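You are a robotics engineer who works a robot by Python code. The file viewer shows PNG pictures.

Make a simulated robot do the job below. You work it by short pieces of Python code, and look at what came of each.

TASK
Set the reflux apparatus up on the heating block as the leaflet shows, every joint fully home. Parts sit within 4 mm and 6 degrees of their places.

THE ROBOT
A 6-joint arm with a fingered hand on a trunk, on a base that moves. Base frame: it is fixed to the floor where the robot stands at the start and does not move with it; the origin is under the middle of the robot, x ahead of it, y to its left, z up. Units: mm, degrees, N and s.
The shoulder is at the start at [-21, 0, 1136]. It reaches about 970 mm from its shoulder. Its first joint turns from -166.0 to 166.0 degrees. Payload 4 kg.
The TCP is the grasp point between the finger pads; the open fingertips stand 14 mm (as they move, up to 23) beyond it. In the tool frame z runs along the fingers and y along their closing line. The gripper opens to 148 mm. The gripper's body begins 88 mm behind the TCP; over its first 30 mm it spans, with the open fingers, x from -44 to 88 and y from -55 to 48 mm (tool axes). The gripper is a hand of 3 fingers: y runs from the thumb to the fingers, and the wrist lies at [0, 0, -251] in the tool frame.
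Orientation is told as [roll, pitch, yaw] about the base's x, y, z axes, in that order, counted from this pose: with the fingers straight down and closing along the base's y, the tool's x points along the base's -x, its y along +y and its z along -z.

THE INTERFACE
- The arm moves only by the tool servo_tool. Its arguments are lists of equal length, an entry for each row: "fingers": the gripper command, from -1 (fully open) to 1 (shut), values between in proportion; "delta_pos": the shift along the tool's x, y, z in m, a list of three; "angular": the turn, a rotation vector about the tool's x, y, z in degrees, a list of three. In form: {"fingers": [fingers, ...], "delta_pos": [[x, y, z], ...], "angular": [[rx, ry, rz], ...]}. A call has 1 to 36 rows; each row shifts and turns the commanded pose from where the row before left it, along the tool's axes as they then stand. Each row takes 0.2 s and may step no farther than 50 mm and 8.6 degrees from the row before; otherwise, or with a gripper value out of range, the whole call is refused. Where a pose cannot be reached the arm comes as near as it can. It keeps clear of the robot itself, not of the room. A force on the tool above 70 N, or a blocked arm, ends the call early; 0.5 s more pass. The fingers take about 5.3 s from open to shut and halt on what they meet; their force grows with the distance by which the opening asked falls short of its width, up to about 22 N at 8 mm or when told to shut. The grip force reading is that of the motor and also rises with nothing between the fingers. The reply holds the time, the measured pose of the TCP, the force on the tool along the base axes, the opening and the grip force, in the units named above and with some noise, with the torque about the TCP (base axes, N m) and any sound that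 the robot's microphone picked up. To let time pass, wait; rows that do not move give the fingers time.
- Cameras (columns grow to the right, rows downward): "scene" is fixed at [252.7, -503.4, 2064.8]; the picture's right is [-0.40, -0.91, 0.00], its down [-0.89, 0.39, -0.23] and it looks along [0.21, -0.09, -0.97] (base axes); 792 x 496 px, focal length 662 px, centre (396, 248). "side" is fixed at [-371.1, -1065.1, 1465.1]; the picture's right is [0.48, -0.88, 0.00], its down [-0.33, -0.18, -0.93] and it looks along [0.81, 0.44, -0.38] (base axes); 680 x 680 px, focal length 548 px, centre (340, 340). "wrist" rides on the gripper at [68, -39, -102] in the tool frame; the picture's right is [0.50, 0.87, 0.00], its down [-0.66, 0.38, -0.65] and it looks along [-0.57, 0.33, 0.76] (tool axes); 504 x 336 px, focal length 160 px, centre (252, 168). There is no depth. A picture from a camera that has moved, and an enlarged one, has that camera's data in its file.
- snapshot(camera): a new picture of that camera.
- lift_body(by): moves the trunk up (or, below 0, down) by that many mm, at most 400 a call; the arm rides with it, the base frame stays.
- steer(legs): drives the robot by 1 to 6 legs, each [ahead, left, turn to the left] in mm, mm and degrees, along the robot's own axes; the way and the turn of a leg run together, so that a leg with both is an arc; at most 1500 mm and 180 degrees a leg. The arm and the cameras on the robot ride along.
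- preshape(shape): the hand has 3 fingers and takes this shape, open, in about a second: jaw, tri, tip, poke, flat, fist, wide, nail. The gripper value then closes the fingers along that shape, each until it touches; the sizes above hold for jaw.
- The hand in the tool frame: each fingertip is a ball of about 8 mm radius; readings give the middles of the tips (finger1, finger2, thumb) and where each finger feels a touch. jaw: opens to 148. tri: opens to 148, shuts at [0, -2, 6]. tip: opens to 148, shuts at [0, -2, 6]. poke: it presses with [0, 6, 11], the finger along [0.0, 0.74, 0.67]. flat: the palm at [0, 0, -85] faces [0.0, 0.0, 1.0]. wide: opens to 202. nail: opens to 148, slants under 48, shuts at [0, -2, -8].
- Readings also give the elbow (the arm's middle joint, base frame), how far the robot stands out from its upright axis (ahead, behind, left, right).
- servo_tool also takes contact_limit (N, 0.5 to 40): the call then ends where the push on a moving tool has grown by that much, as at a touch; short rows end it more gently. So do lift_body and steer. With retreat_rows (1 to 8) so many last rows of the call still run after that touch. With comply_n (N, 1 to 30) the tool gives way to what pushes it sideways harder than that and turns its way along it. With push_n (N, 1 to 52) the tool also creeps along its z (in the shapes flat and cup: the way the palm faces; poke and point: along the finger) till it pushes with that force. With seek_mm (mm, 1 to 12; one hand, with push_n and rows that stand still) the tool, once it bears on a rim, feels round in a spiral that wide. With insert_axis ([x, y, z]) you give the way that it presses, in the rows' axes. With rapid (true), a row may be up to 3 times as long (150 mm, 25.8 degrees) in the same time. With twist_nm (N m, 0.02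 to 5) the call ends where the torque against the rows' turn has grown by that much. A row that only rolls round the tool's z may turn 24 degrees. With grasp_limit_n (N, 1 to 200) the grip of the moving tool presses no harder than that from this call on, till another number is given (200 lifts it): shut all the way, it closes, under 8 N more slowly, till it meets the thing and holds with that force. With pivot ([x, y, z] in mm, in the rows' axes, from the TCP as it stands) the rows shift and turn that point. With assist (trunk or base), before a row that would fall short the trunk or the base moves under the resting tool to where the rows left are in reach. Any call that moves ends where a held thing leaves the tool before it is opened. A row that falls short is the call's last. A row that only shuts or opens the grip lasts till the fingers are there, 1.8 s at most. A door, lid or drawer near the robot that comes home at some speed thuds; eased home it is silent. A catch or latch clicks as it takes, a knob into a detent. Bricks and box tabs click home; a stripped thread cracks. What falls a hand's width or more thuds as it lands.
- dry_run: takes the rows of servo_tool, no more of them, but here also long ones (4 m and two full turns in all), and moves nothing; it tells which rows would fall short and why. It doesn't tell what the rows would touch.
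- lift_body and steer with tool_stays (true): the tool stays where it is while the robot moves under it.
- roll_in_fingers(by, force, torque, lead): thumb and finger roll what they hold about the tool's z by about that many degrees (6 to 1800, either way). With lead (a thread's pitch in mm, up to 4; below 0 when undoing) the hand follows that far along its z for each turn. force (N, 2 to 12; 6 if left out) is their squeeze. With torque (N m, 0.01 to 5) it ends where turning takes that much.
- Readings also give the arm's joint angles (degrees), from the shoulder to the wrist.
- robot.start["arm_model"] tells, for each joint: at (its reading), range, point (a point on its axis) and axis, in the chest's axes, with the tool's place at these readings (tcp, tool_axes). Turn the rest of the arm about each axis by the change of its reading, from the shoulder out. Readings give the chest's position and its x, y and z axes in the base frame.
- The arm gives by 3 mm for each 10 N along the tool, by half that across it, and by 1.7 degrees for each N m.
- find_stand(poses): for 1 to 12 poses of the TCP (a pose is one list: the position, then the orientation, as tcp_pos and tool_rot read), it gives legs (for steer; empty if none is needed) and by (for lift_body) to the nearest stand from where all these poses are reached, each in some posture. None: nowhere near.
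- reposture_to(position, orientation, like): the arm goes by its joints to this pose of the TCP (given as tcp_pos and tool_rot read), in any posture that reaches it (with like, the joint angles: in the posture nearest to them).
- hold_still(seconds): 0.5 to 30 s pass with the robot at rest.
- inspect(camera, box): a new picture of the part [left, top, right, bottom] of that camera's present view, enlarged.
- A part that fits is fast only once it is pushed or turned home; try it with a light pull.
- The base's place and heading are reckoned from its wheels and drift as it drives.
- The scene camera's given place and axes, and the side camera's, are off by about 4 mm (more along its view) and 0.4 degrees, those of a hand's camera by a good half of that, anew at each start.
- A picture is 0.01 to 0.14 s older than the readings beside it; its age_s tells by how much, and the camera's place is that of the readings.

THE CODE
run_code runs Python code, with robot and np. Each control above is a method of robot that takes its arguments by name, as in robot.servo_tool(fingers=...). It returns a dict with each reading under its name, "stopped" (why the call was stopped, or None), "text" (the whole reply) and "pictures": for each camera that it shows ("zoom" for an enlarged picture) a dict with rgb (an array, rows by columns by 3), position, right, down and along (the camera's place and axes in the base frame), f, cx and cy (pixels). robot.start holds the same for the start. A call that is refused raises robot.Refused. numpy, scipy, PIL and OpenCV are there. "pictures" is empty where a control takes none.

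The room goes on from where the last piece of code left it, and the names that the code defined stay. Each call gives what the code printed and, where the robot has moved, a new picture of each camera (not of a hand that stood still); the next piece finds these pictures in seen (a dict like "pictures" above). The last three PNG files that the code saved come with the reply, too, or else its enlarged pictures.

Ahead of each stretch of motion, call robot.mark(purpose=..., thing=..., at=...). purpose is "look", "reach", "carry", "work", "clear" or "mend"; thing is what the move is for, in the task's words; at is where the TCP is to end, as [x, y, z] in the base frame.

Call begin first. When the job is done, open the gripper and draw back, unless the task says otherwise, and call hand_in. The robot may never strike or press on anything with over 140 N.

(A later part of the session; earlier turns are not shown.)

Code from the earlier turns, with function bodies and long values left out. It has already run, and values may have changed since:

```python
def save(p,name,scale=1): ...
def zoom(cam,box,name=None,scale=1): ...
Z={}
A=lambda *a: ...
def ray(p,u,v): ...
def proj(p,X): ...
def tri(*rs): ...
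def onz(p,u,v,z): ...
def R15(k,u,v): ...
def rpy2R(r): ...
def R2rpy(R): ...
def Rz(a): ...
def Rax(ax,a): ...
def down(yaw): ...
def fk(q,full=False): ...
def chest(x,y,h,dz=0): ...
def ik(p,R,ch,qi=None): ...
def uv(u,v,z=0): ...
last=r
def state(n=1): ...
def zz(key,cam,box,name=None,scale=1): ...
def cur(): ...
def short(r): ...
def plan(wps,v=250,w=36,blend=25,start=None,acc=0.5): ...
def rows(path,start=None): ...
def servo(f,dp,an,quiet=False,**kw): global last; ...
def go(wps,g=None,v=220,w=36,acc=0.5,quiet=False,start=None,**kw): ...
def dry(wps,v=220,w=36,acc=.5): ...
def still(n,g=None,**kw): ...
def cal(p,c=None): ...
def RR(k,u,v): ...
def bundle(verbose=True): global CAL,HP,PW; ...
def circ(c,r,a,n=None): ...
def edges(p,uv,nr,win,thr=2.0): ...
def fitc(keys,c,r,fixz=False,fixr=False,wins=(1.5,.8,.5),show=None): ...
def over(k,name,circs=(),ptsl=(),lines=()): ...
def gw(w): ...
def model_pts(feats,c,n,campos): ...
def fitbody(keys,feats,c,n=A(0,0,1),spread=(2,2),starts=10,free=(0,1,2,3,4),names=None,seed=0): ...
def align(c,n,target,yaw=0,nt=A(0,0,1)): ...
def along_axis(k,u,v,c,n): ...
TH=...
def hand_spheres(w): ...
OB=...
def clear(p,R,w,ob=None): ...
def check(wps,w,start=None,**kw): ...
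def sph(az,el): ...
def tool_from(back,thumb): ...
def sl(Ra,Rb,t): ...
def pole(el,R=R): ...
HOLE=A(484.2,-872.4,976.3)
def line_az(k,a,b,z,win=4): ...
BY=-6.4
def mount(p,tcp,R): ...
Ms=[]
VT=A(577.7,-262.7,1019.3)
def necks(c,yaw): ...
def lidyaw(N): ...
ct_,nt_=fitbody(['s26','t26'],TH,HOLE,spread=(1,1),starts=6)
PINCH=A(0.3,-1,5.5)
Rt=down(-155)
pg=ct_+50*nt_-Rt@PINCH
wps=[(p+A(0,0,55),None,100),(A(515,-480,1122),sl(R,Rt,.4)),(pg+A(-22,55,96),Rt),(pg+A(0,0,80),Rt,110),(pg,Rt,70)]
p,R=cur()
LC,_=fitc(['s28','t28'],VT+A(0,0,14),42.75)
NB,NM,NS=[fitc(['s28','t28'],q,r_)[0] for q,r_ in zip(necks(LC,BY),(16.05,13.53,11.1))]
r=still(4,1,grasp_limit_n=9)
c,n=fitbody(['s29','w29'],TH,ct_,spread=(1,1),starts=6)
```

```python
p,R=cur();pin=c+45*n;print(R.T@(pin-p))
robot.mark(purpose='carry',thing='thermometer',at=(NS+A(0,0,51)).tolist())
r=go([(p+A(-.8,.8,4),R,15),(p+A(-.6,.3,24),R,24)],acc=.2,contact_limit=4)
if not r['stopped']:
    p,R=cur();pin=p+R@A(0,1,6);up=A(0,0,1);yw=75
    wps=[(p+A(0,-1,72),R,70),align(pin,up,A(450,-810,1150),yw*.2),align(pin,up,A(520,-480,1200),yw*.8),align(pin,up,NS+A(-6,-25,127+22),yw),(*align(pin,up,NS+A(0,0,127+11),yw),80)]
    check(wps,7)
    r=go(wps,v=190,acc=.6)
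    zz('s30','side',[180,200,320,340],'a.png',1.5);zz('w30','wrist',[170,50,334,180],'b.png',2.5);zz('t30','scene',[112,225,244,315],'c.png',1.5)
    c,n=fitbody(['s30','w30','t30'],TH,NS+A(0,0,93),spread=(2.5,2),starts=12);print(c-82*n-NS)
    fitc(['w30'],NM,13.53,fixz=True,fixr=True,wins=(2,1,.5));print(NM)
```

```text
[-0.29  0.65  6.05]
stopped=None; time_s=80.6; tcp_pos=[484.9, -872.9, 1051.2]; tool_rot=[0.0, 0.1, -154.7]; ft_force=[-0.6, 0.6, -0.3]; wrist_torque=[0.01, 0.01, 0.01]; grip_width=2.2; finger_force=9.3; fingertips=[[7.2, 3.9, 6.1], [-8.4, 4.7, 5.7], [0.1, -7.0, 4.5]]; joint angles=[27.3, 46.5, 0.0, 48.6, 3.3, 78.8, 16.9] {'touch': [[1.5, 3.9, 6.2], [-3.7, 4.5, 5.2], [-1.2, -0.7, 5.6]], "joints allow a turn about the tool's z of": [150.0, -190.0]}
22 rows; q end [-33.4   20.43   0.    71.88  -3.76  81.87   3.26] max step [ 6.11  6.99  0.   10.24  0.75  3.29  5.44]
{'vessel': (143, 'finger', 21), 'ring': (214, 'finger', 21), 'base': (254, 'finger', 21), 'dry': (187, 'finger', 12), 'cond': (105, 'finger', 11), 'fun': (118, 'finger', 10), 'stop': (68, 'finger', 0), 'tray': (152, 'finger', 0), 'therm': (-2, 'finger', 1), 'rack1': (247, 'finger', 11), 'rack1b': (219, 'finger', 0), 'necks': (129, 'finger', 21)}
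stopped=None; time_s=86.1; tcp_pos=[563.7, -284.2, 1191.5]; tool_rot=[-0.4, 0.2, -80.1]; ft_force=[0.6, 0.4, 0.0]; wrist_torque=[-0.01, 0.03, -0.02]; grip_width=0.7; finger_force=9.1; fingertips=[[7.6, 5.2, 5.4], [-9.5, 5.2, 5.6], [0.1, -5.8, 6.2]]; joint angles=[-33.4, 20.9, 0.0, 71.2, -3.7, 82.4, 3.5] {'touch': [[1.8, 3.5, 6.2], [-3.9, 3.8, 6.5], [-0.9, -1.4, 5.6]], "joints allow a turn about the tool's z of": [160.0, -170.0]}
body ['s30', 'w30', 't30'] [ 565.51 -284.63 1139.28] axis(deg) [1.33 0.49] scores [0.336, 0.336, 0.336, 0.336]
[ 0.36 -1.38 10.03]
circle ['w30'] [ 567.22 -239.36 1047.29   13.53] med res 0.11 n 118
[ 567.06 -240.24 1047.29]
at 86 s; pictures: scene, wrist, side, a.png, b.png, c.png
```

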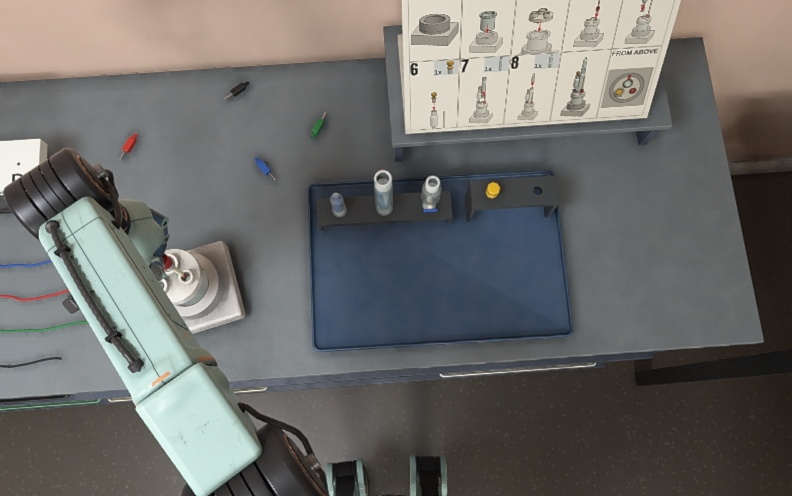

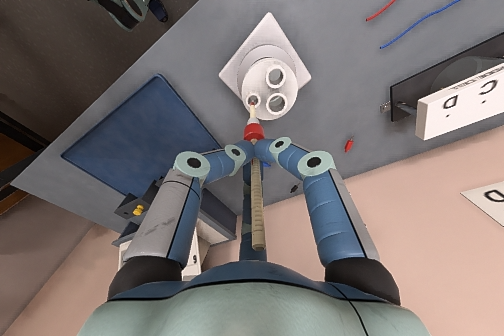

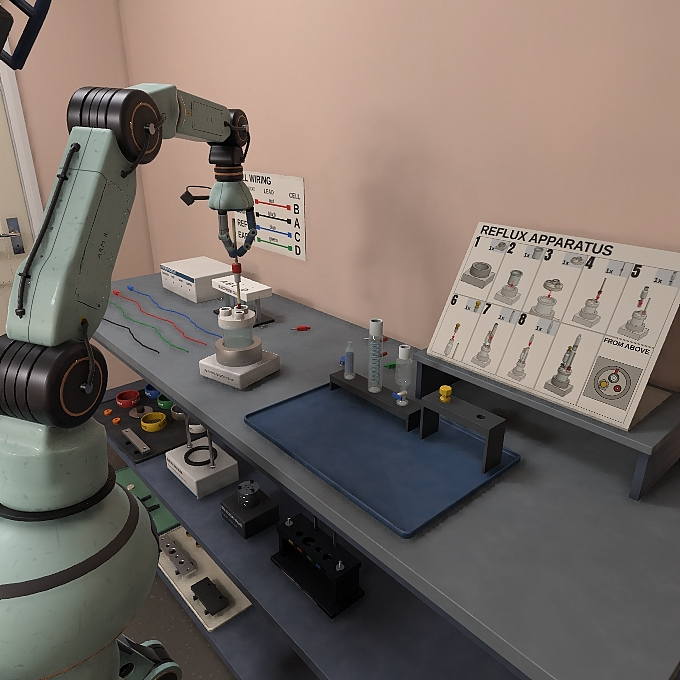

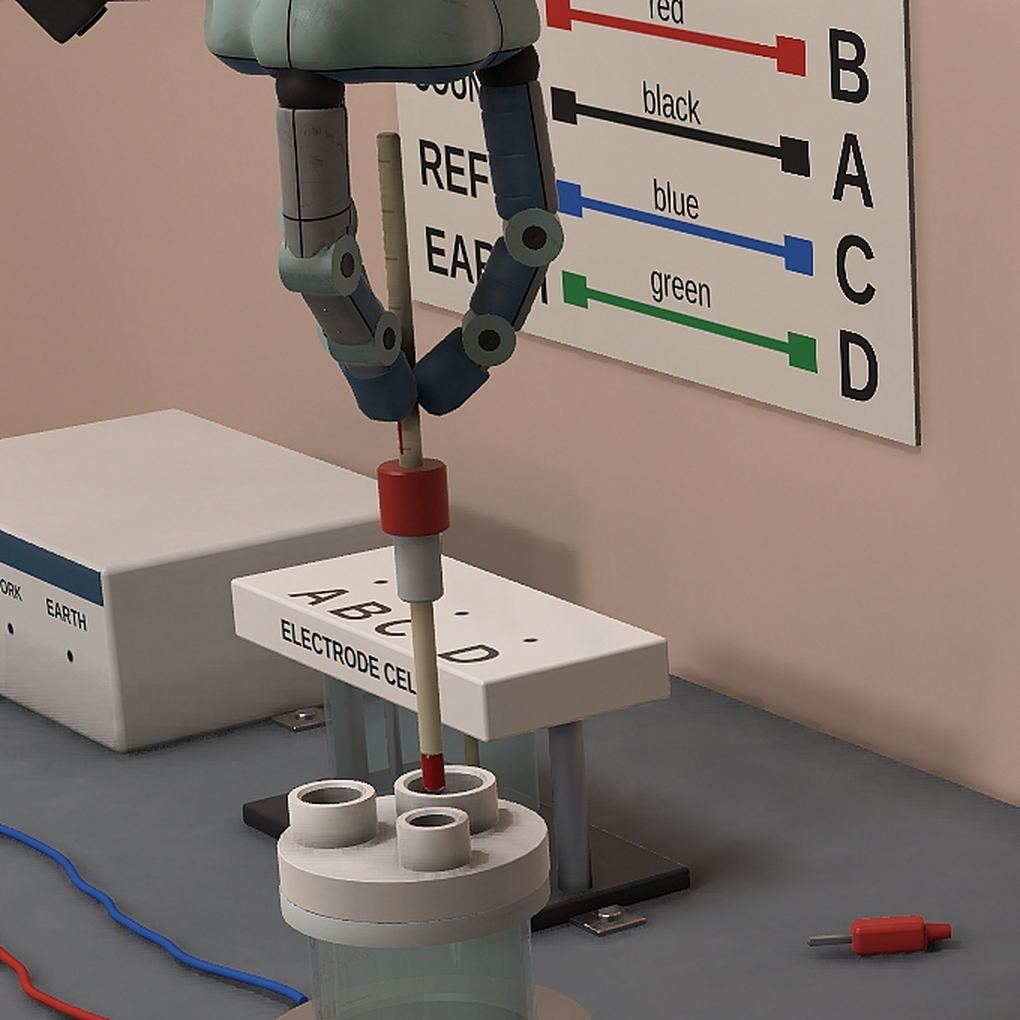

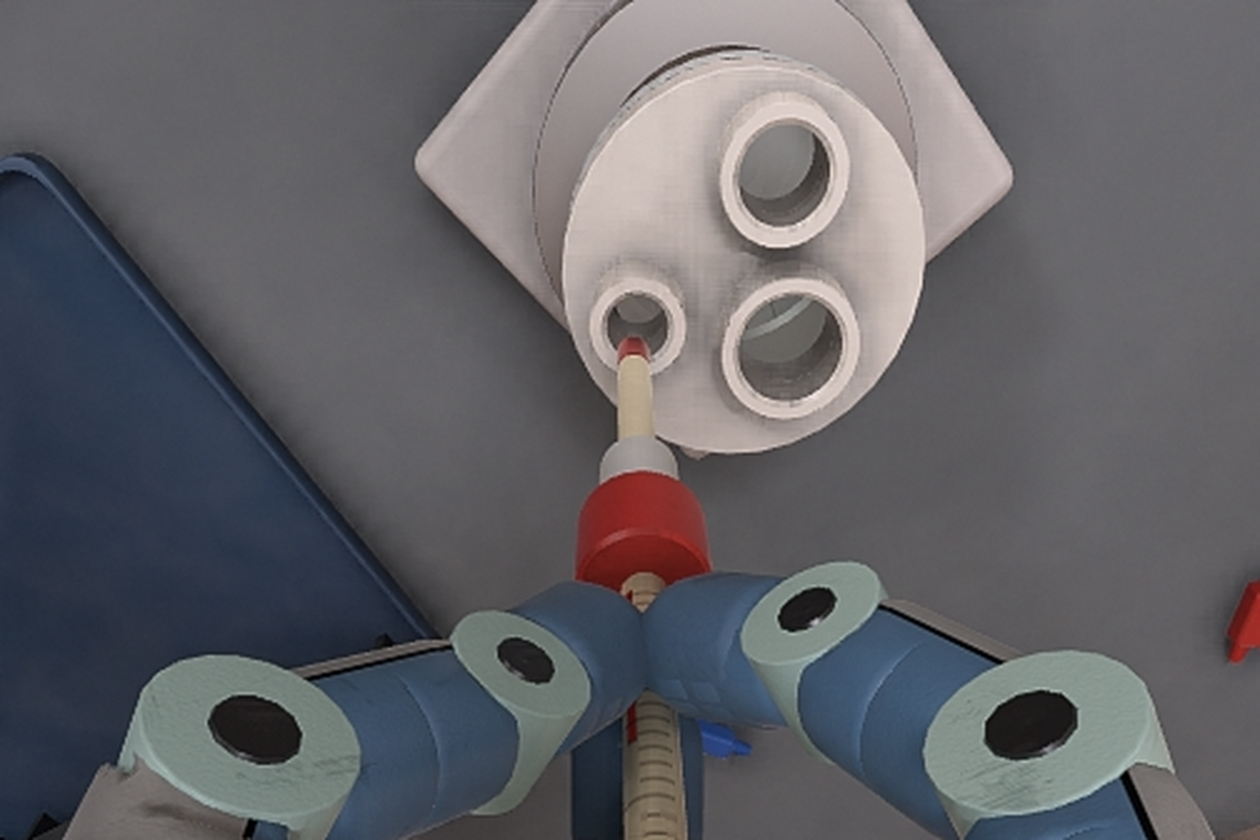

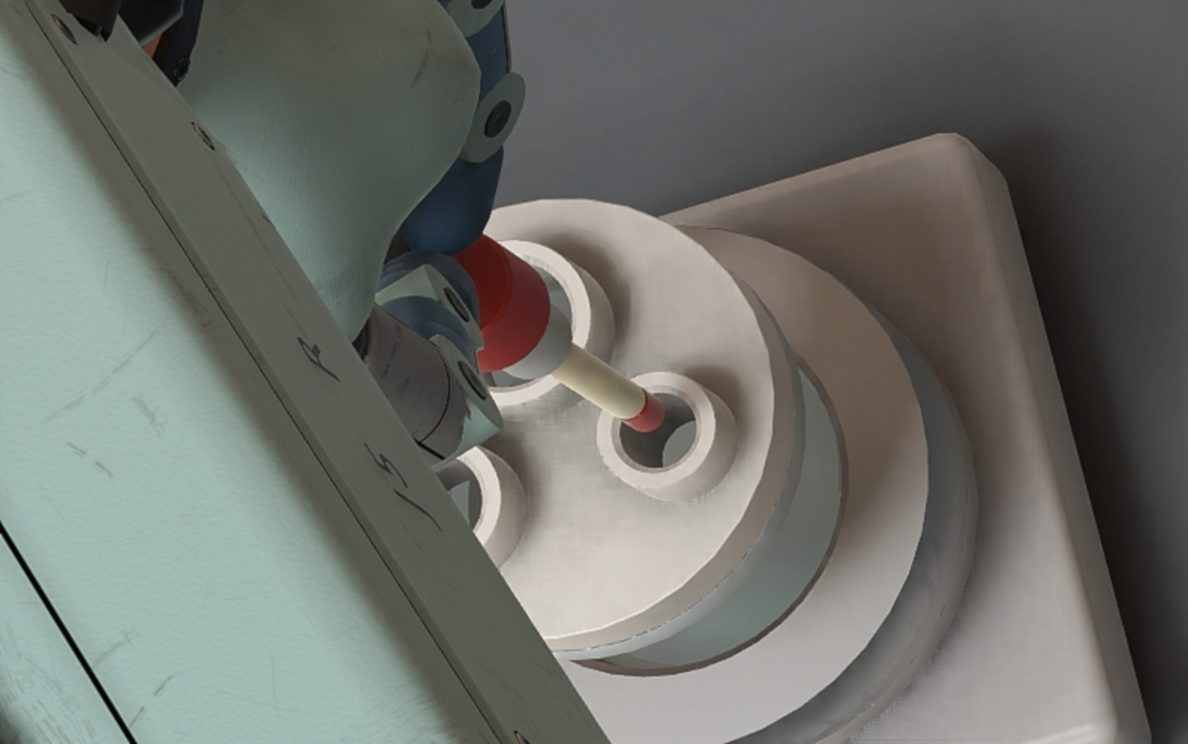

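```python
b=c-82*n
w1=align(b,n,NS+A(0,0,1));w2=align(b,n,NS+A(0,0,-58.5))
r=go([(*w1,25),(*w2,55)],acc=.3)
zz('s31','side',[186,230,306,350],'a.png',1.5);zz('w31','wrist',[190,70,326,170],'b.png',2.5);zz('t31','scene',[112,225,244,315],'c.png',1.5)
def anchor(k,cs):
    d=np.mean([fitc([k],q,r_,fixz=True,fixr=True,wins=(2,1,.5))[0]-q for q,r_ in cs],0);Z[k]['position']=np.array(Z[k]['position'])-d;print('anchor',d)
anchor('w31',[(NM,13.53),(NB,16.05)])
c,n=fitbody(['s31','w31','t31'],TH,NS+A(0,0,23.5),spread=(1.2,1),starts=10);print(c-20*n-NS)
```

```text
stopped=None; time_s=88.2; tcp_pos=[559.8, -283.0, 1123.2]; tool_rot=[1.4, 0.2, -80.0]; ft_force=[-0.2, 1.0, 0.2]; wrist_torque=[0.04, -0.02, 0.03]; grip_width=0.7; finger_force=8.8; fingertips=[[7.6, 5.2, 5.4], [-9.5, 5.2, 5.6], [0.1, -5.8, 6.2]]; joint angles=[-33.0, 20.6, 0.0, 83.0, -3.9, 69.2, 3.9] {'touch': [[1.7, 3.8, 5.8], [-4.0, 3.9, 5.6], [-1.6, -0.9, 6.0]], "joints allow a turn about the tool's z of": [160.0, -170.0]}
circle ['w31'] [ 567.27 -239.03 1047.29   13.53] med res 0.10 n 115
circle ['w31'] [ 594.33 -263.56 1047.26   16.05] med res 0.09 n 117
anchor [0.27 1.22 0.  ]
body ['s31', 'w31', 't31'] [ 563.57 -284.59 1072.11] axis(deg) [-0.57 -0.03] scores [0.219, 0.219, 0.219, 0.219]
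[ 0.52 -0.62  4.84]
at 88 s; pictures: scene, wrist, side, a.png, b.png, c.png
```

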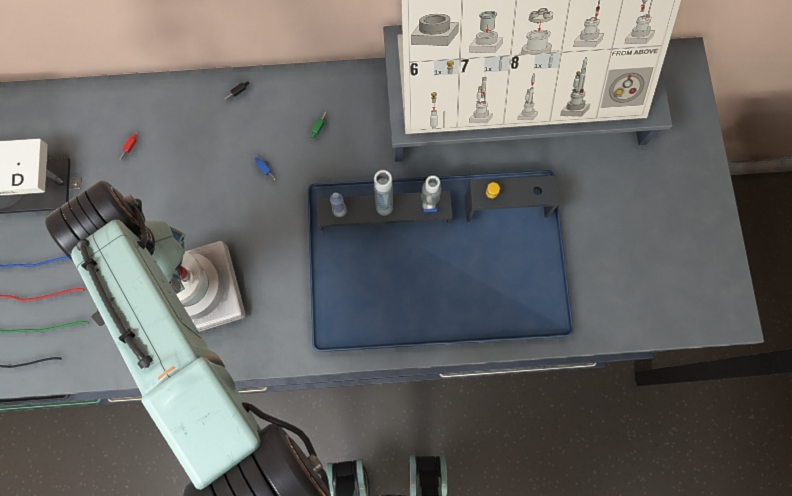

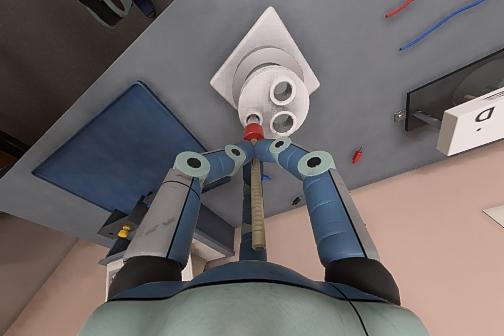

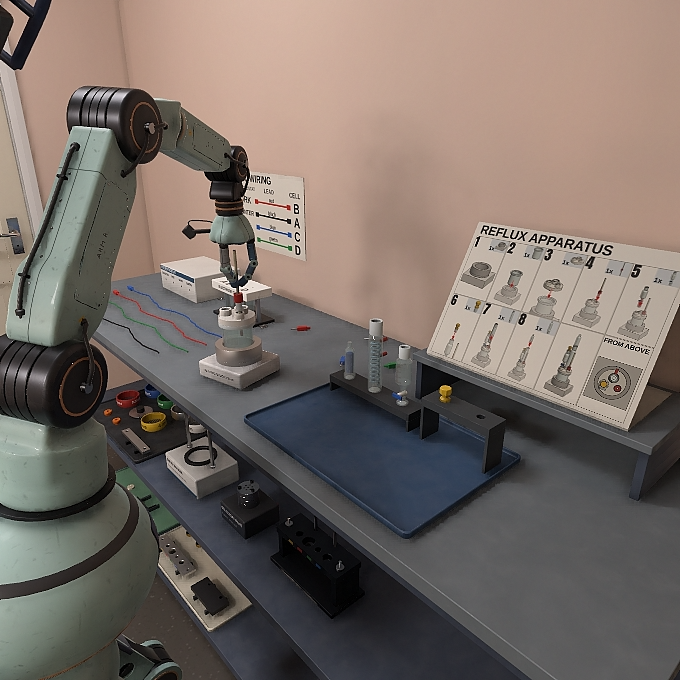

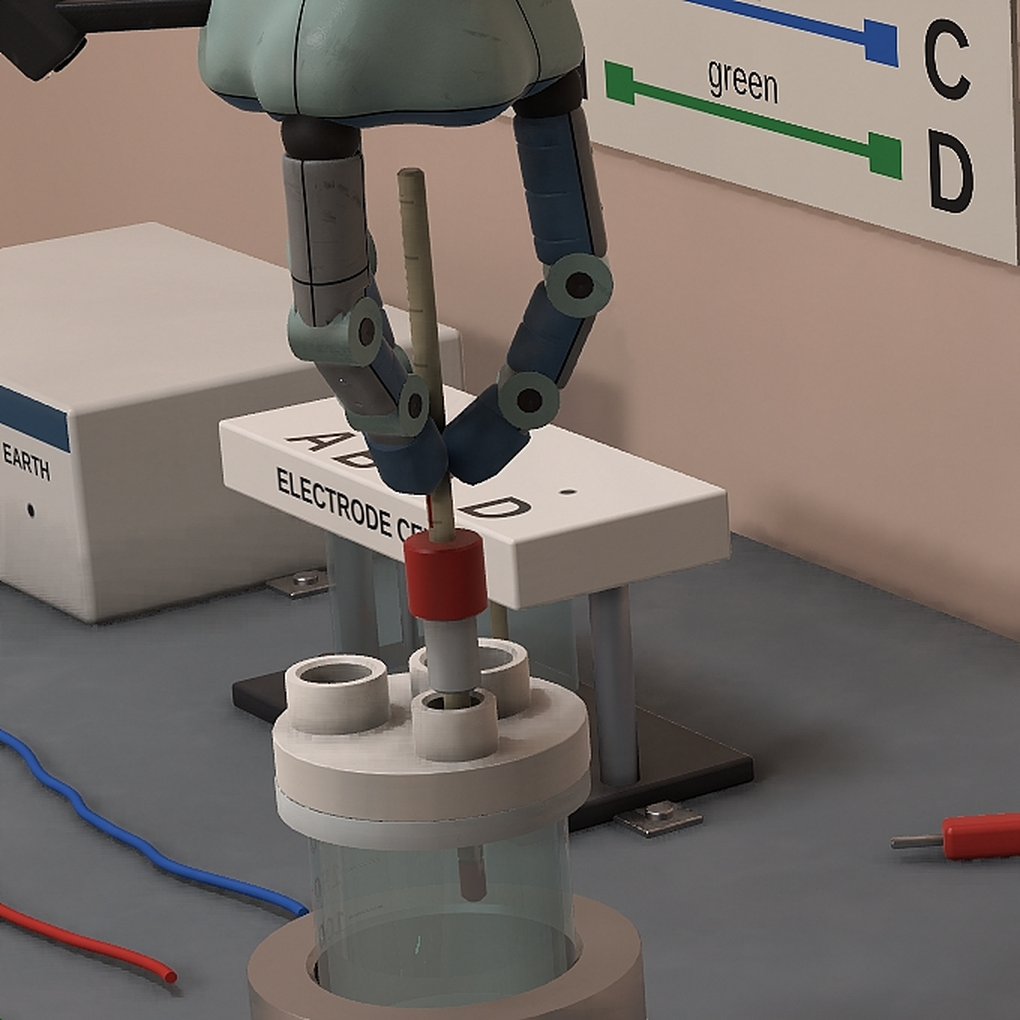

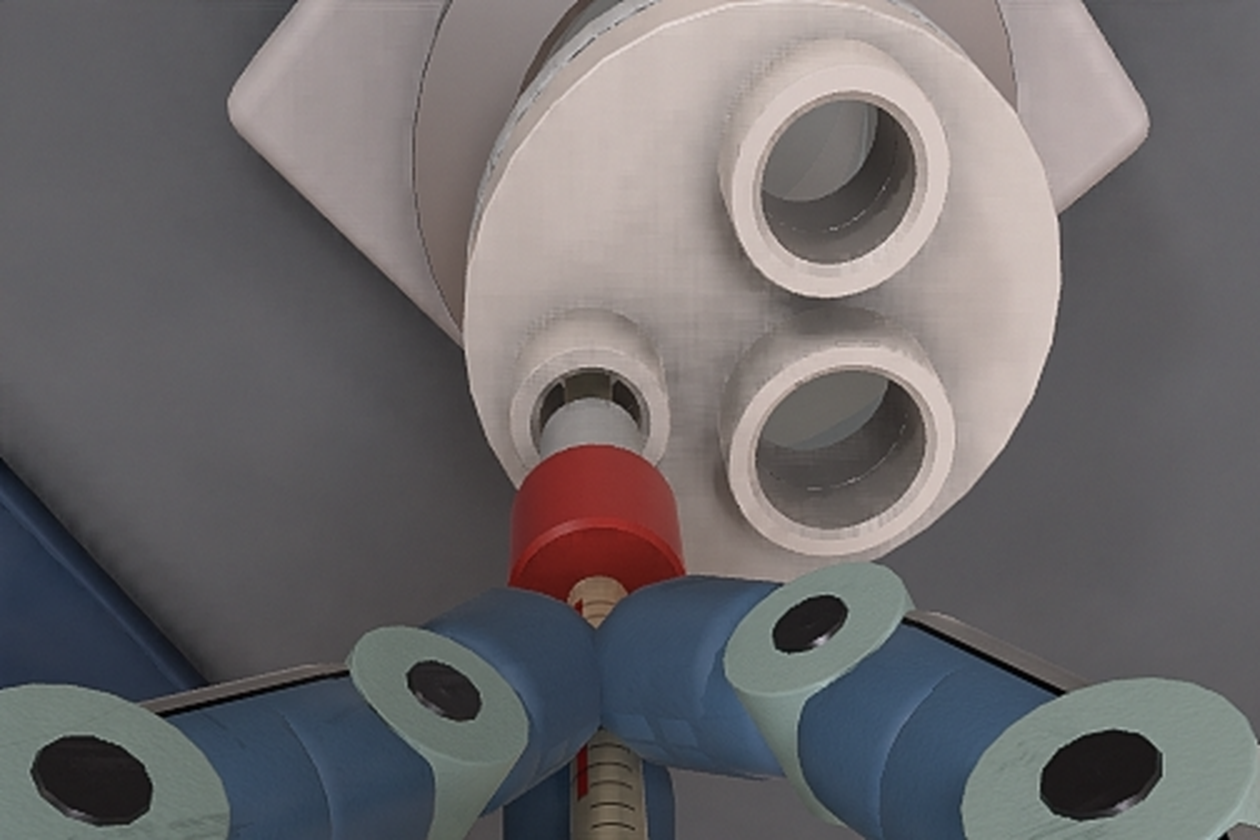

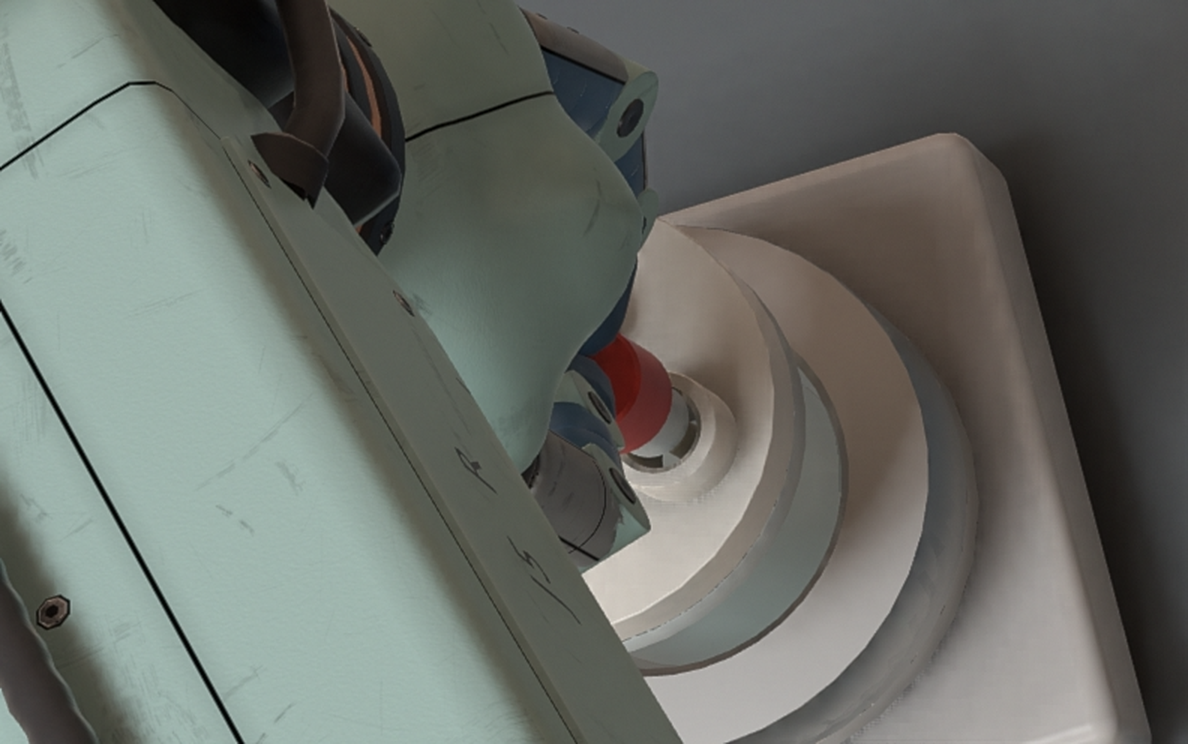

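```python
b=c-20*n
w1=align(b,n,NS+A(0,0,1));w2=align(b,n,NS+A(0,0,-23))
robot.mark(purpose='work',thing='thermometer',at=(w2[0]+A(0,0,3)).tolist())
r=go([(*w1,12),(*w2,16)],acc=.2,contact_limit=4)
zz('s32','side',[186,235,306,355],'a.png',1.5);zz('w32','wrist',[190,70,326,170],'b.png',2.5);zz('t32','scene',[112,225,244,315],None,1.5)
anchor('w32',[(NM,13.53),(NB,16.05)])
c,n=fitbody(['s32','w32','t32'],TH,A(NS[0],NS[1],last['tcp_pos'][2]-51),spread=(1.2,1),starts=8);print(c-NS)
```

```text
stopped=None; time_s=90.7; tcp_pos=[561.3, -283.2, 1096.9]; tool_rot=[1.1, 0.4, -79.9]; ft_force=[0.0, -0.3, 2.9]; wrist_torque=[-0.03, 0.0, -0.02]; grip_width=0.8; finger_force=9.1; fingertips=[[7.6, 5.2, 5.4], [-9.5, 4.9, 5.2], [0.1, -5.8, 6.2]]; joint angles=[-32.7, 22.1, 0.0, 85.1, -3.7, 65.9, 3.8] {'touch': [[1.3, 3.8, 5.8], [-4.2, 4.9, 5.3], [-1.3, -1.7, 6.3]], "joints allow a turn about the tool's z of": [160.0, -170.0]}
circle ['w32'] [ 566.85 -238.6  1047.29   13.53] med res 0.08 n 119
circle ['w32'] [ 593.83 -263.17 1047.26   16.05] med res 0.07 n 83
anchor [-0.19  1.63  0.  ]
body ['s32', 'w32', 't32'] [ 563.86 -283.57 1046.23] axis(deg) [-0.32 -0.29] scores [0.195, 0.195, 0.195, 0.192]
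[ 0.61  0.39 -1.05]
at 91 s; pictures: scene, wrist, side, a.png, b.png
```

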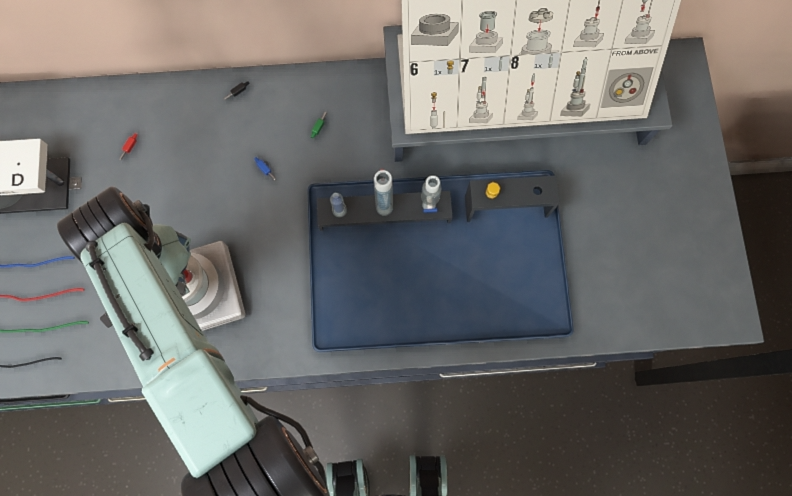

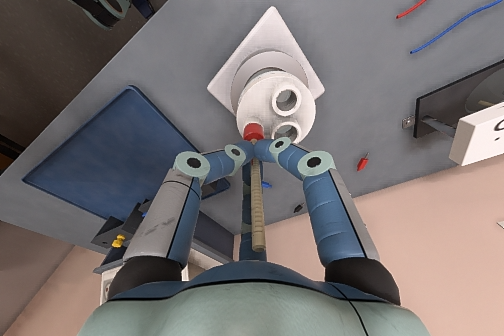

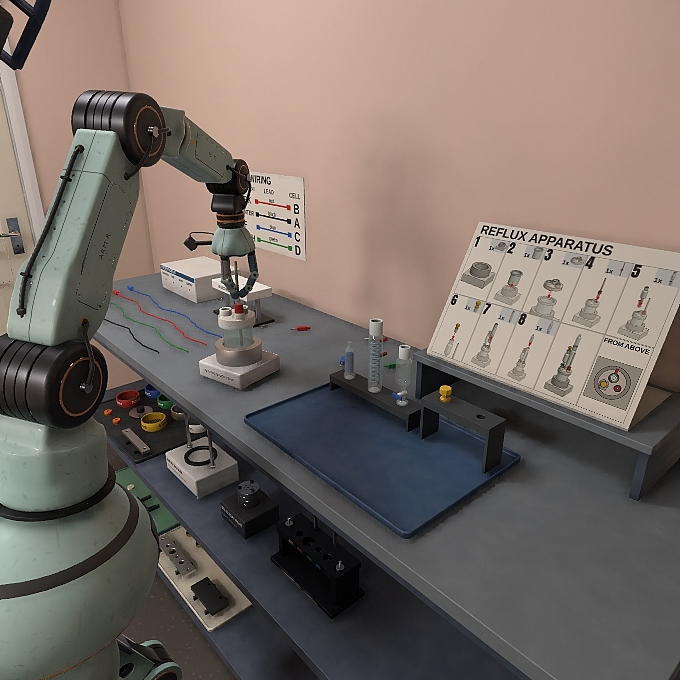

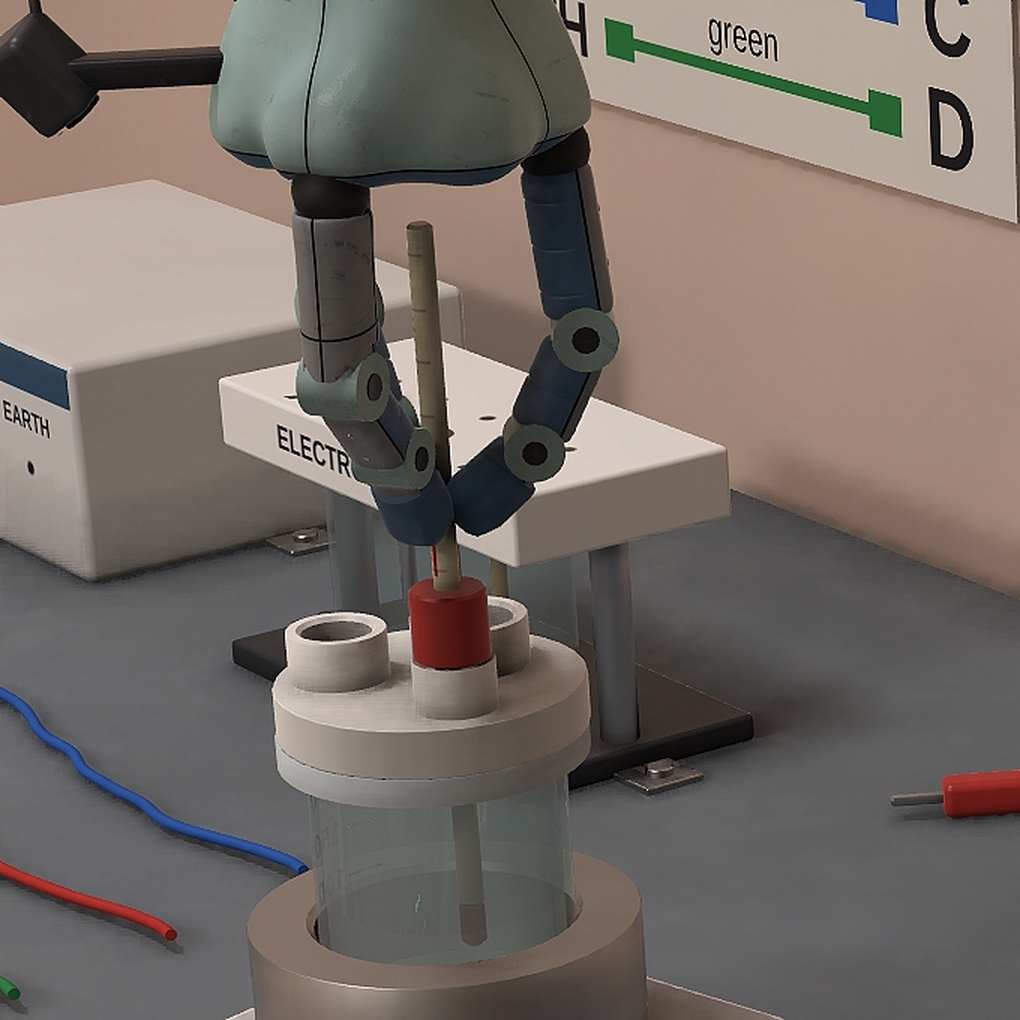

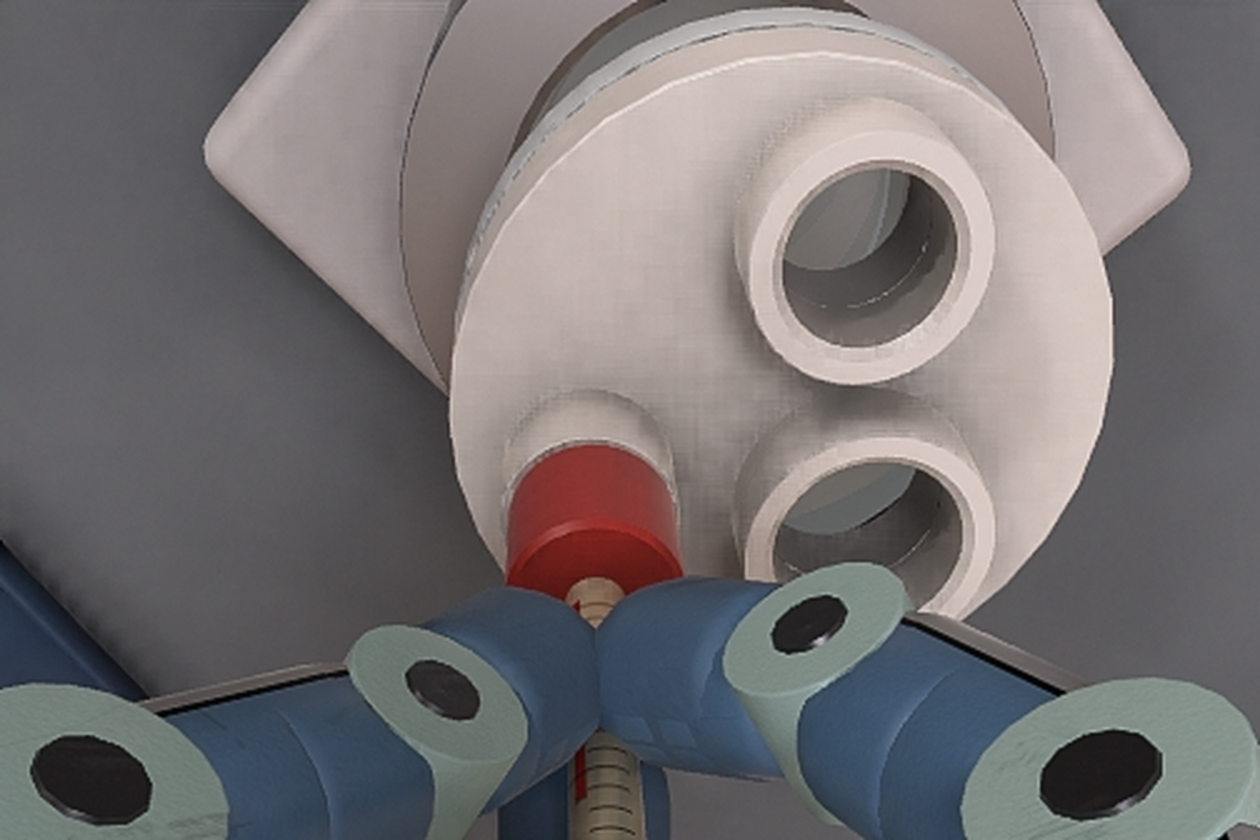

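```python
zz('s33','side',[322,312,432,422],None,1.5);zz('t33','scene',[315,160,447,243],None,1.5)
FT,rf=fitc(['s33','t33'],PW['fun_top'],11.3);fitc(['s33','t33'],FT-A(0,0,1),7.3,wins=(.6,.4))
CT,rc=fitc(['s33','t33'],PW['cond_top'],13.6);fitc(['s33','t33'],CT-A(0,0,1),9.7,wins=(.6,.4))
def prof(k,c,uvs):
    out=[]
    for u,v in uvs:
        o,d=RR(k,u,v);X,e=tri((o,d),(A(c[0],c[1],0),A(0,0,1)));out.append((round(2*e[0],1),round(float(X[2]-926.2),1)))
    return out
print('funnel',prof('s33',FT,[(817,421),(837,465),(829,655),(777,725),(802,828),(802,848)]))
print('cond',prof('s33',CT,[(563,203),(569,235),(554,718)]))
print('dry',prof('s33',PW['dry_top'],[(279,280),(279,318),(302,355),(302,560),(311,575),(311,603)]))
FUN=[('c',rf,124.6),('c',7.2,123.5),('s',rf,103,123),('c',rf,101,1),('s',16.2,48,88),('c',12.2,0,1)]
CON=[('c',rc,156.5),('c',9.7,155.4),('s',rc,130,155),('c',rc,127.5,1),('s',15.1,3,117),('c',15.1,0,1)]
cf,nf=fitbody(['s33','t33'],FUN,A(FT[0],FT[1],926.2),spread=(.5,.4),starts=4,names=['a.png','b.png'])
cc,nc=fitbody(['s33','t33'],CON,A(CT[0],CT[1],926.2),spread=(.5,.4),starts=4,names=['c.png'])
OB['therm']=((NS[0],NS[1]),3.5,1169);OB['cap']=((NS[0],NS[1]),10.5,1070)
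p,R=cur();Rf=down(-105);PINCH=A(0,-.3,5.5);pg=cf+77*nf-Rf@PINCH
wps=[(p+A(0,0,100),None,110),(A(535,-480,1180),sl(R,Rf,.6)),(pg+A(-8,25,105),Rf),(pg+A(0,0,70),Rf,110),(pg,Rf,70)]
check(wps,lambda i:46)
```

```text
circle ['s33', 't33'] [ 548.4  -699.43 1050.24   10.8 ] med res 0.09 n 228
circle ['s33', 't33'] [ 548.3  -699.4  1049.07    7.18] med res 0.05 n 196
circle ['s33', 't33'] [ 576.15 -624.56 1082.16   13.26] med res 0.07 n 223
circle ['s33', 't33'] [ 576.07 -624.55 1080.94    9.69] med res 0.06 n 203
funnel [(10.9, 102.3), (15.5, 92.4), (15.8, 47.8), (5.5, 30.2), (11.9, 5.6), (12.1, 0.7)]
cond [(13.5, 127.6), (15.0, 120.1), (14.6, 1.0)]
dry [(5.0, 84.2), (5.0, 74.5), (10.4, 65.1), (10.8, 11.8), (12.9, 7.9), (13.0, 0.4)]
body ['s33', 't33'] [ 548.72 -699.27  925.99] axis(deg) [-0.28 -0.05] scores [0.516, 0.516, 0.516, 0.515]
body ['s33', 't33'] [ 576.11 -624.38  926.17] axis(deg) [-0.05 -0.05] scores [0.516, 0.516, 0.516, 0.516]
23 rows; q end [ 10.9   36.42   0.    73.62   1.47  63.12 -16.66] max step [5.63 3.69 0.   3.41 0.63 3.19 2.68]
{'vessel': (54, 'finger', 0), 'ring': (123, 'finger', 0), 'base': (163, 'finger', 0), 'dry': (96, 'finger', 22), 'cond': (10, 'finger', 19), 'fun': (5, 'finger', 17), 'stop': (54, 'finger', 22), 'tray': (107, 'finger', 22), 'therm': (-8, 'palm', 0), 'rack1': (73, 'finger', 22), 'rack1b': (68, 'finger', 22), 'necks': (39, 'finger', 0), 'cap': (23, 'finger', 0)}
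at 91 s; pictures: a.png, b.png, c.png
```

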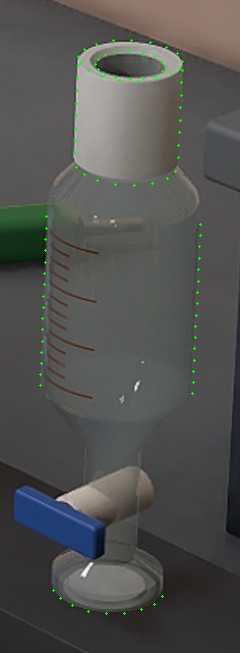

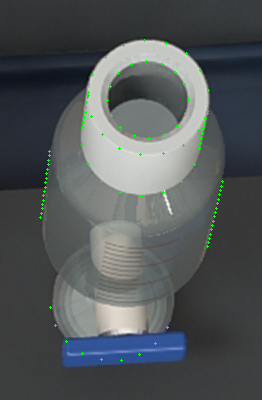

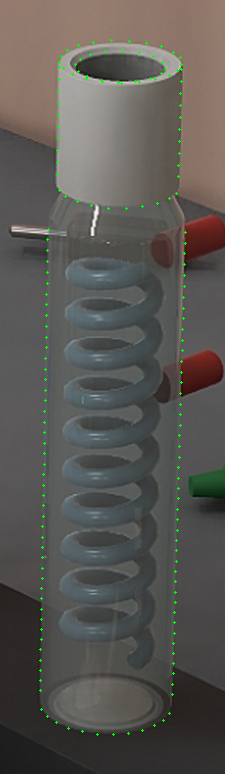

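```python
FUN=[('c',10.9,124.2),('c',7.2,123.0),('s',10.9,104,123),('c',10.9,102.3,1),('s',15.8,49,91),('c',12.1,0,1)]
CON=[('c',13.35,156.1),('c',9.7,154.9),('s',13.35,130,155),('c',13.35,127.8,1),('s',14.9,3,118),('c',14.9,0,1)]
cf=A(548.4,-699.4,926.1);nf=A(0,0,1);pg=cf+77*nf-Rf@PINCH
p,R=cur()
robot.mark(purpose='clear',thing='thermometer',at=(p+A(0,0,100)).tolist())
r=still(1,gw(24))
assert r['grip_width']>18
p,R=cur()
wps=[(p+A(1,0,100),None,110),(A(535,-480,1180),sl(R,Rf,.6)),(pg+A(-8,25,105),Rf),(pg+A(0,0,70),Rf,110),(pg,Rf,70)]
robot.mark(purpose='reach',thing='dropping funnel',at=pg.tolist())
r=go(wps,g=gw(46),start=(p-A(0,0,1.5),R))
zz('s34','side',[345,300,465,420],'a.png',1.5);zz('w34','wrist',[170,80,334,226],'b.png',2.5)
p,R=cur();print(R.T@(cf+77*nf-p))
MT=np.mean([m[0] for m in Ms],0)
def intool(k,X): return Z[k]['R'].T@(X-np.array(Z[k]['position']))+MT
c,n=fitbody(['w34'],FUN,cf,spread=(1,1),starts=6,free=(0,1,2));print(intool('w34',c+77*n))
```

```text
stopped=None; time_s=91.8; tcp_pos=[562.4, -281.8, 1095.7]; tool_rot=[1.0, 0.5, -80.1]; ft_force=[0.1, 0.2, 0.3]; wrist_torque=[0.01, -0.03, 0.02]; grip_width=24.6; finger_force=0.0; fingertips=[[17.4, 10.4, 5.7], [-17.9, 10.0, 4.6], [0.9, -20.0, 6.1]]; joint angles=[-32.7, 22.1, 0.0, 85.2, -3.7, 65.8, 3.8] {'mean force': [0.19, -0.1, 1.16], "joints allow a turn about the tool's z of": [160.0, -170.0]}
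stopped=None; time_s=96.9; tcp_pos=[548.8, -701.4, 1010.2]; tool_rot=[-0.2, 0.1, -104.9]; ft_force=[0.3, 1.0, 0.6]; wrist_torque=[0.01, 0.0, -0.01]; grip_width=46.2; finger_force=0.1; fingertips=[[27.7, 15.7, 5.8], [-27.4, 15.4, 5.6], [-0.3, -31.4, 5.9]]; joint angles=[11.0, 36.5, 0.0, 73.3, 1.5, 63.6, -16.7] {"joints allow a turn about the tool's z of": [190.0, -150.0]}
[ 1.82 -0.88  7.11]
body ['w34'] [ 548.42 -698.89  926.3 ] axis(deg) [0. 0.] scores [0.576, 0.576, 0.576, 0.576]
[ 2.27 -1.17  7.91]
at 97 s; pictures: scene, wrist, side, a.png, b.png
```

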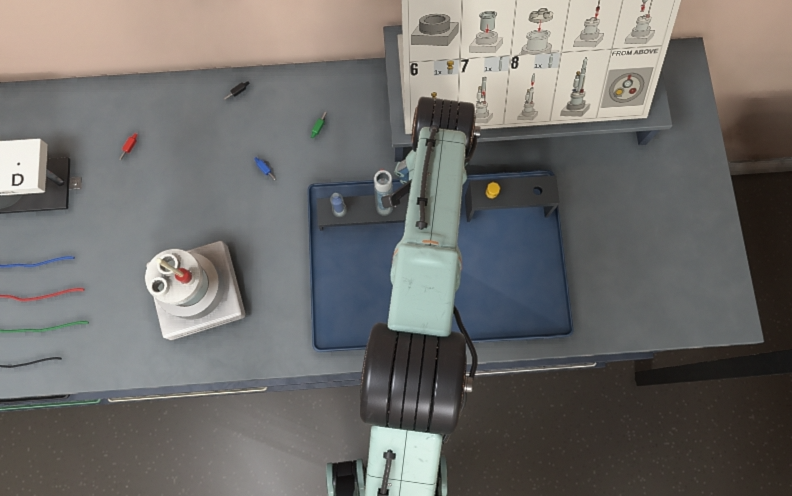

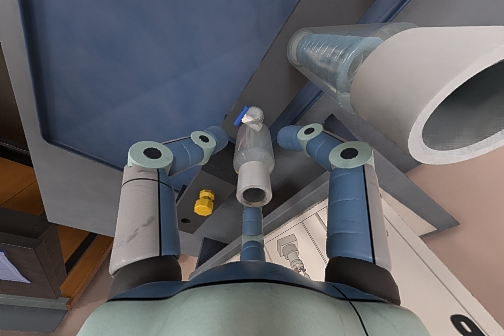

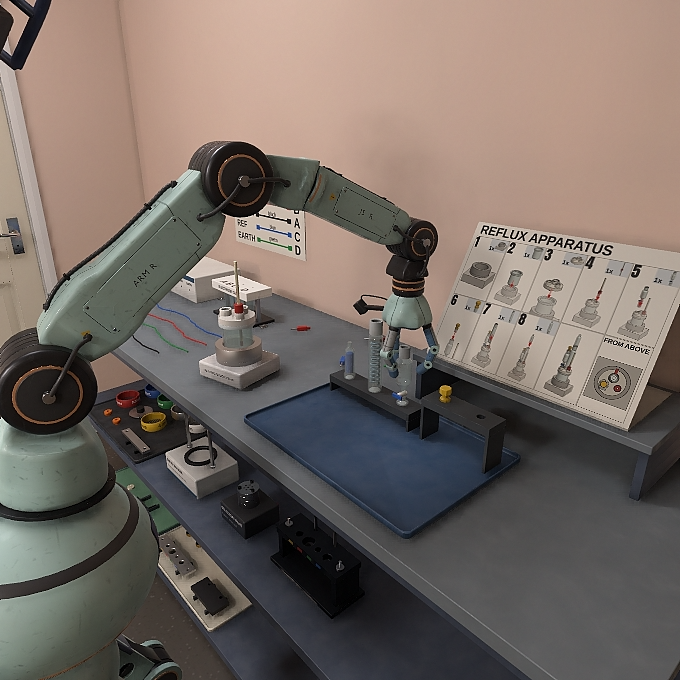

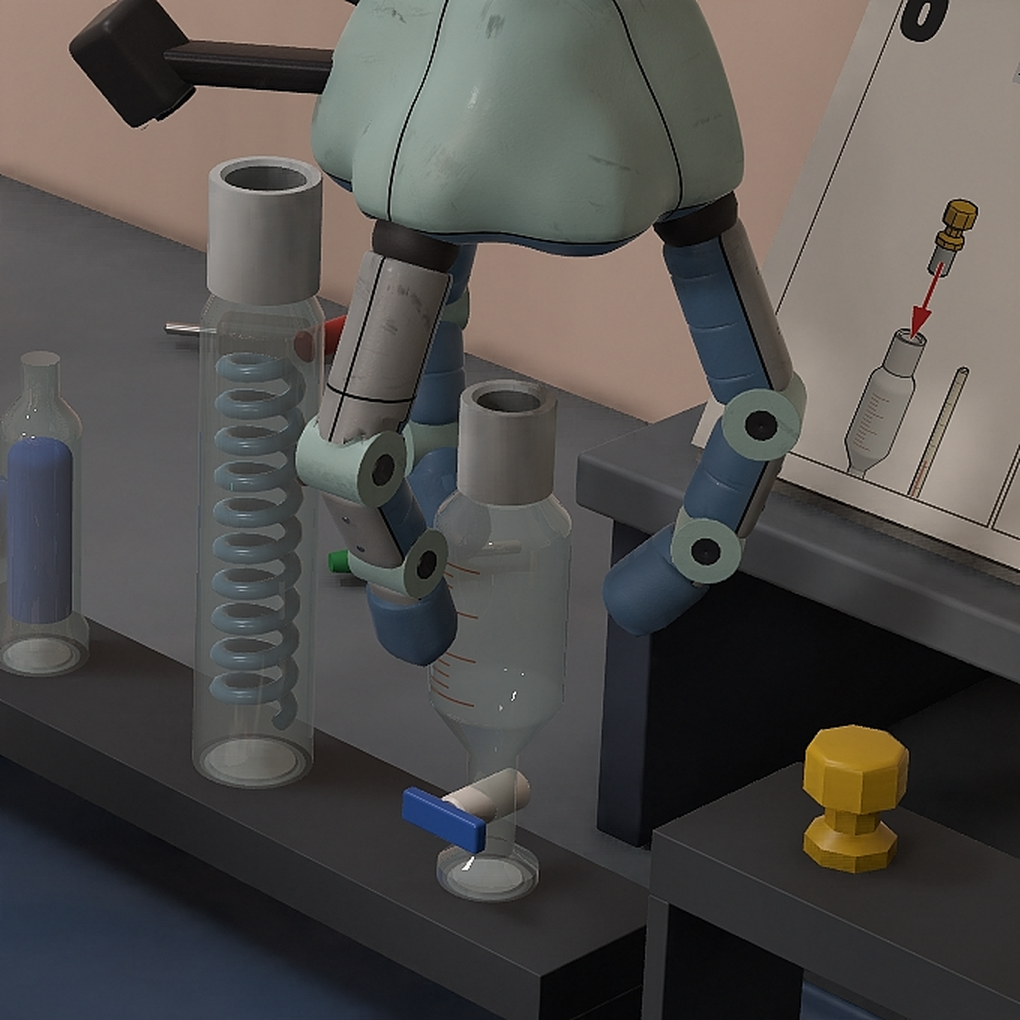

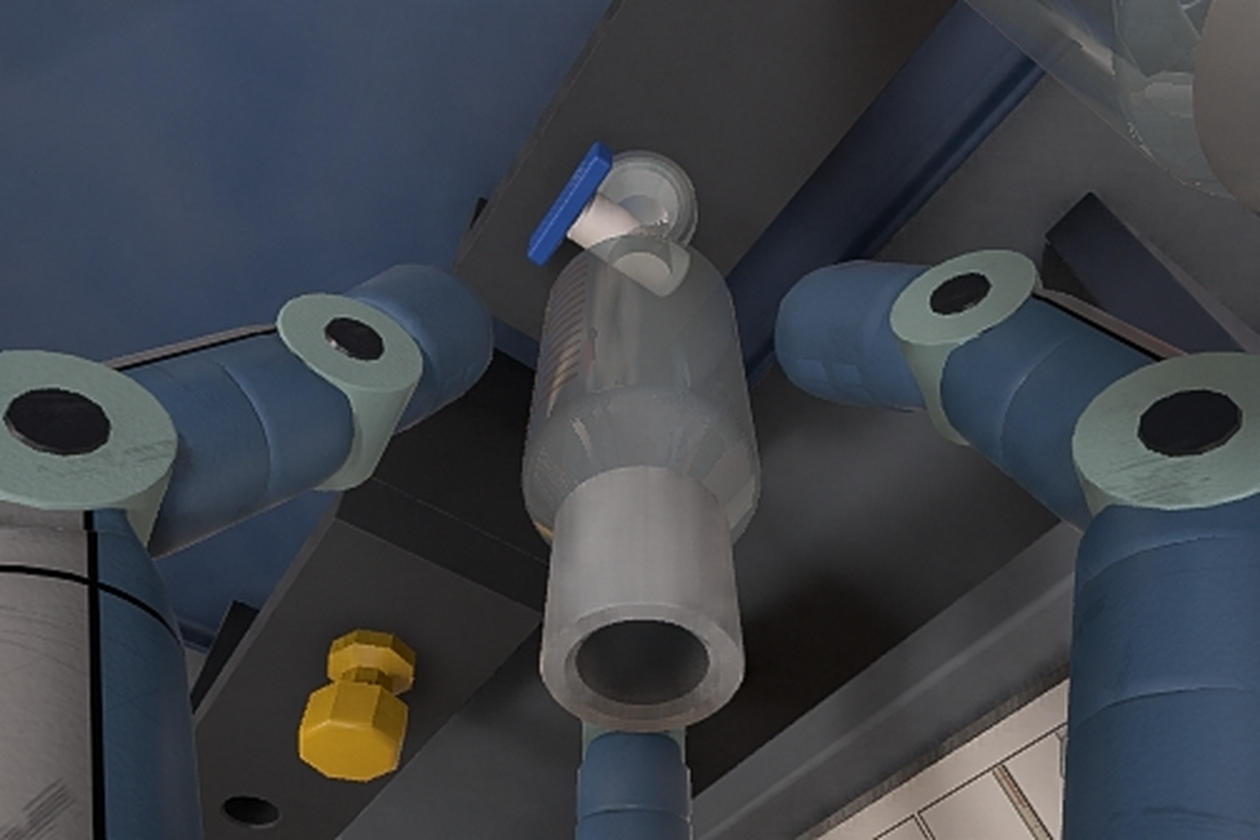

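```python
zz('s35','side',[186,250,296,360],'b.png',1.5);zz('t35','scene',[112,235,244,318],'c.png',1.5)
LC,_=fitc(['s35','t35'],LC,42.75)
NB,NM=[fitc(['s35','t35'],q,r_)[0] for q,r_ in zip((NB,NM),(16.05,13.53))]
c,n=fitbody(['s35','t35'],TH,NS,spread=(.7,.5),starts=4);print(c-NS,'lid yaw',lidyaw([NB,NM,c]))
r=servo([gw(38)]*2+[1]*4,[[.0009,-.0002,.001]]*2+[[0,0,0]]*4,[[0,0,0]]*6,grasp_limit_n=12)
zz('s36','side',[345,300,465,420],'a.png',1.5);zz('w36','wrist',[170,80,334,226],None,2.5)
c,n=fitbody(['w36','s36'],FUN,cf,spread=(1,1),starts=6);print(intool('w36',c+77*n))
```

```text
circle ['s35', 't35'] [ 578.1  -262.97 1033.08   42.76] med res 0.09 n 219
circle ['s35', 't35'] [ 593.97 -264.74 1047.26   16.08] med res 0.08 n 177
circle ['s35', 't35'] [ 567.06 -240.22 1047.28   13.54] med res 0.08 n 231
body ['s35', 't35'] [ 565.61 -281.98 1045.68] axis(deg) [-1.17 -0.94] scores [0.416, 0.414, 0.414, 0.409]
[ 2.36  1.98 -1.6 ] lid yaw -5.276016103300683
stopped=None; time_s=99.7; tcp_pos=[547.5, -699.6, 1009.1]; tool_rot=[-0.2, 0.1, -105.0]; ft_force=[-0.4, 0.3, 0.0]; wrist_torque=[0.04, -0.01, 0.01]; grip_width=26.1; finger_force=11.8; fingertips=[[21.0, 11.7, 5.5], [-20.4, 11.1, 4.8], [-0.2, -12.9, 3.5]]; joint angles=[10.9, 36.4, 0.0, 73.8, 1.5, 63.2, -16.6] {'mean force': [-0.28, 0.16, 0.11], 'touch': [[15.9, 10.5, 4.5], [-15.1, 11.4, 5.1], [-0.6, -6.7, 4.6]], "joints allow a turn about the tool's z of": [190.0, -150.0]}
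body ['w36', 's36'] [ 552.25 -698.49  926.  ] axis(deg) [ 3.93 -1.14] scores [0.326, 0.256, 0.135, 0.123]
[0.29 8.4  5.77]
at 100 s; pictures: scene, wrist, side, b.png, c.png, a.png
```

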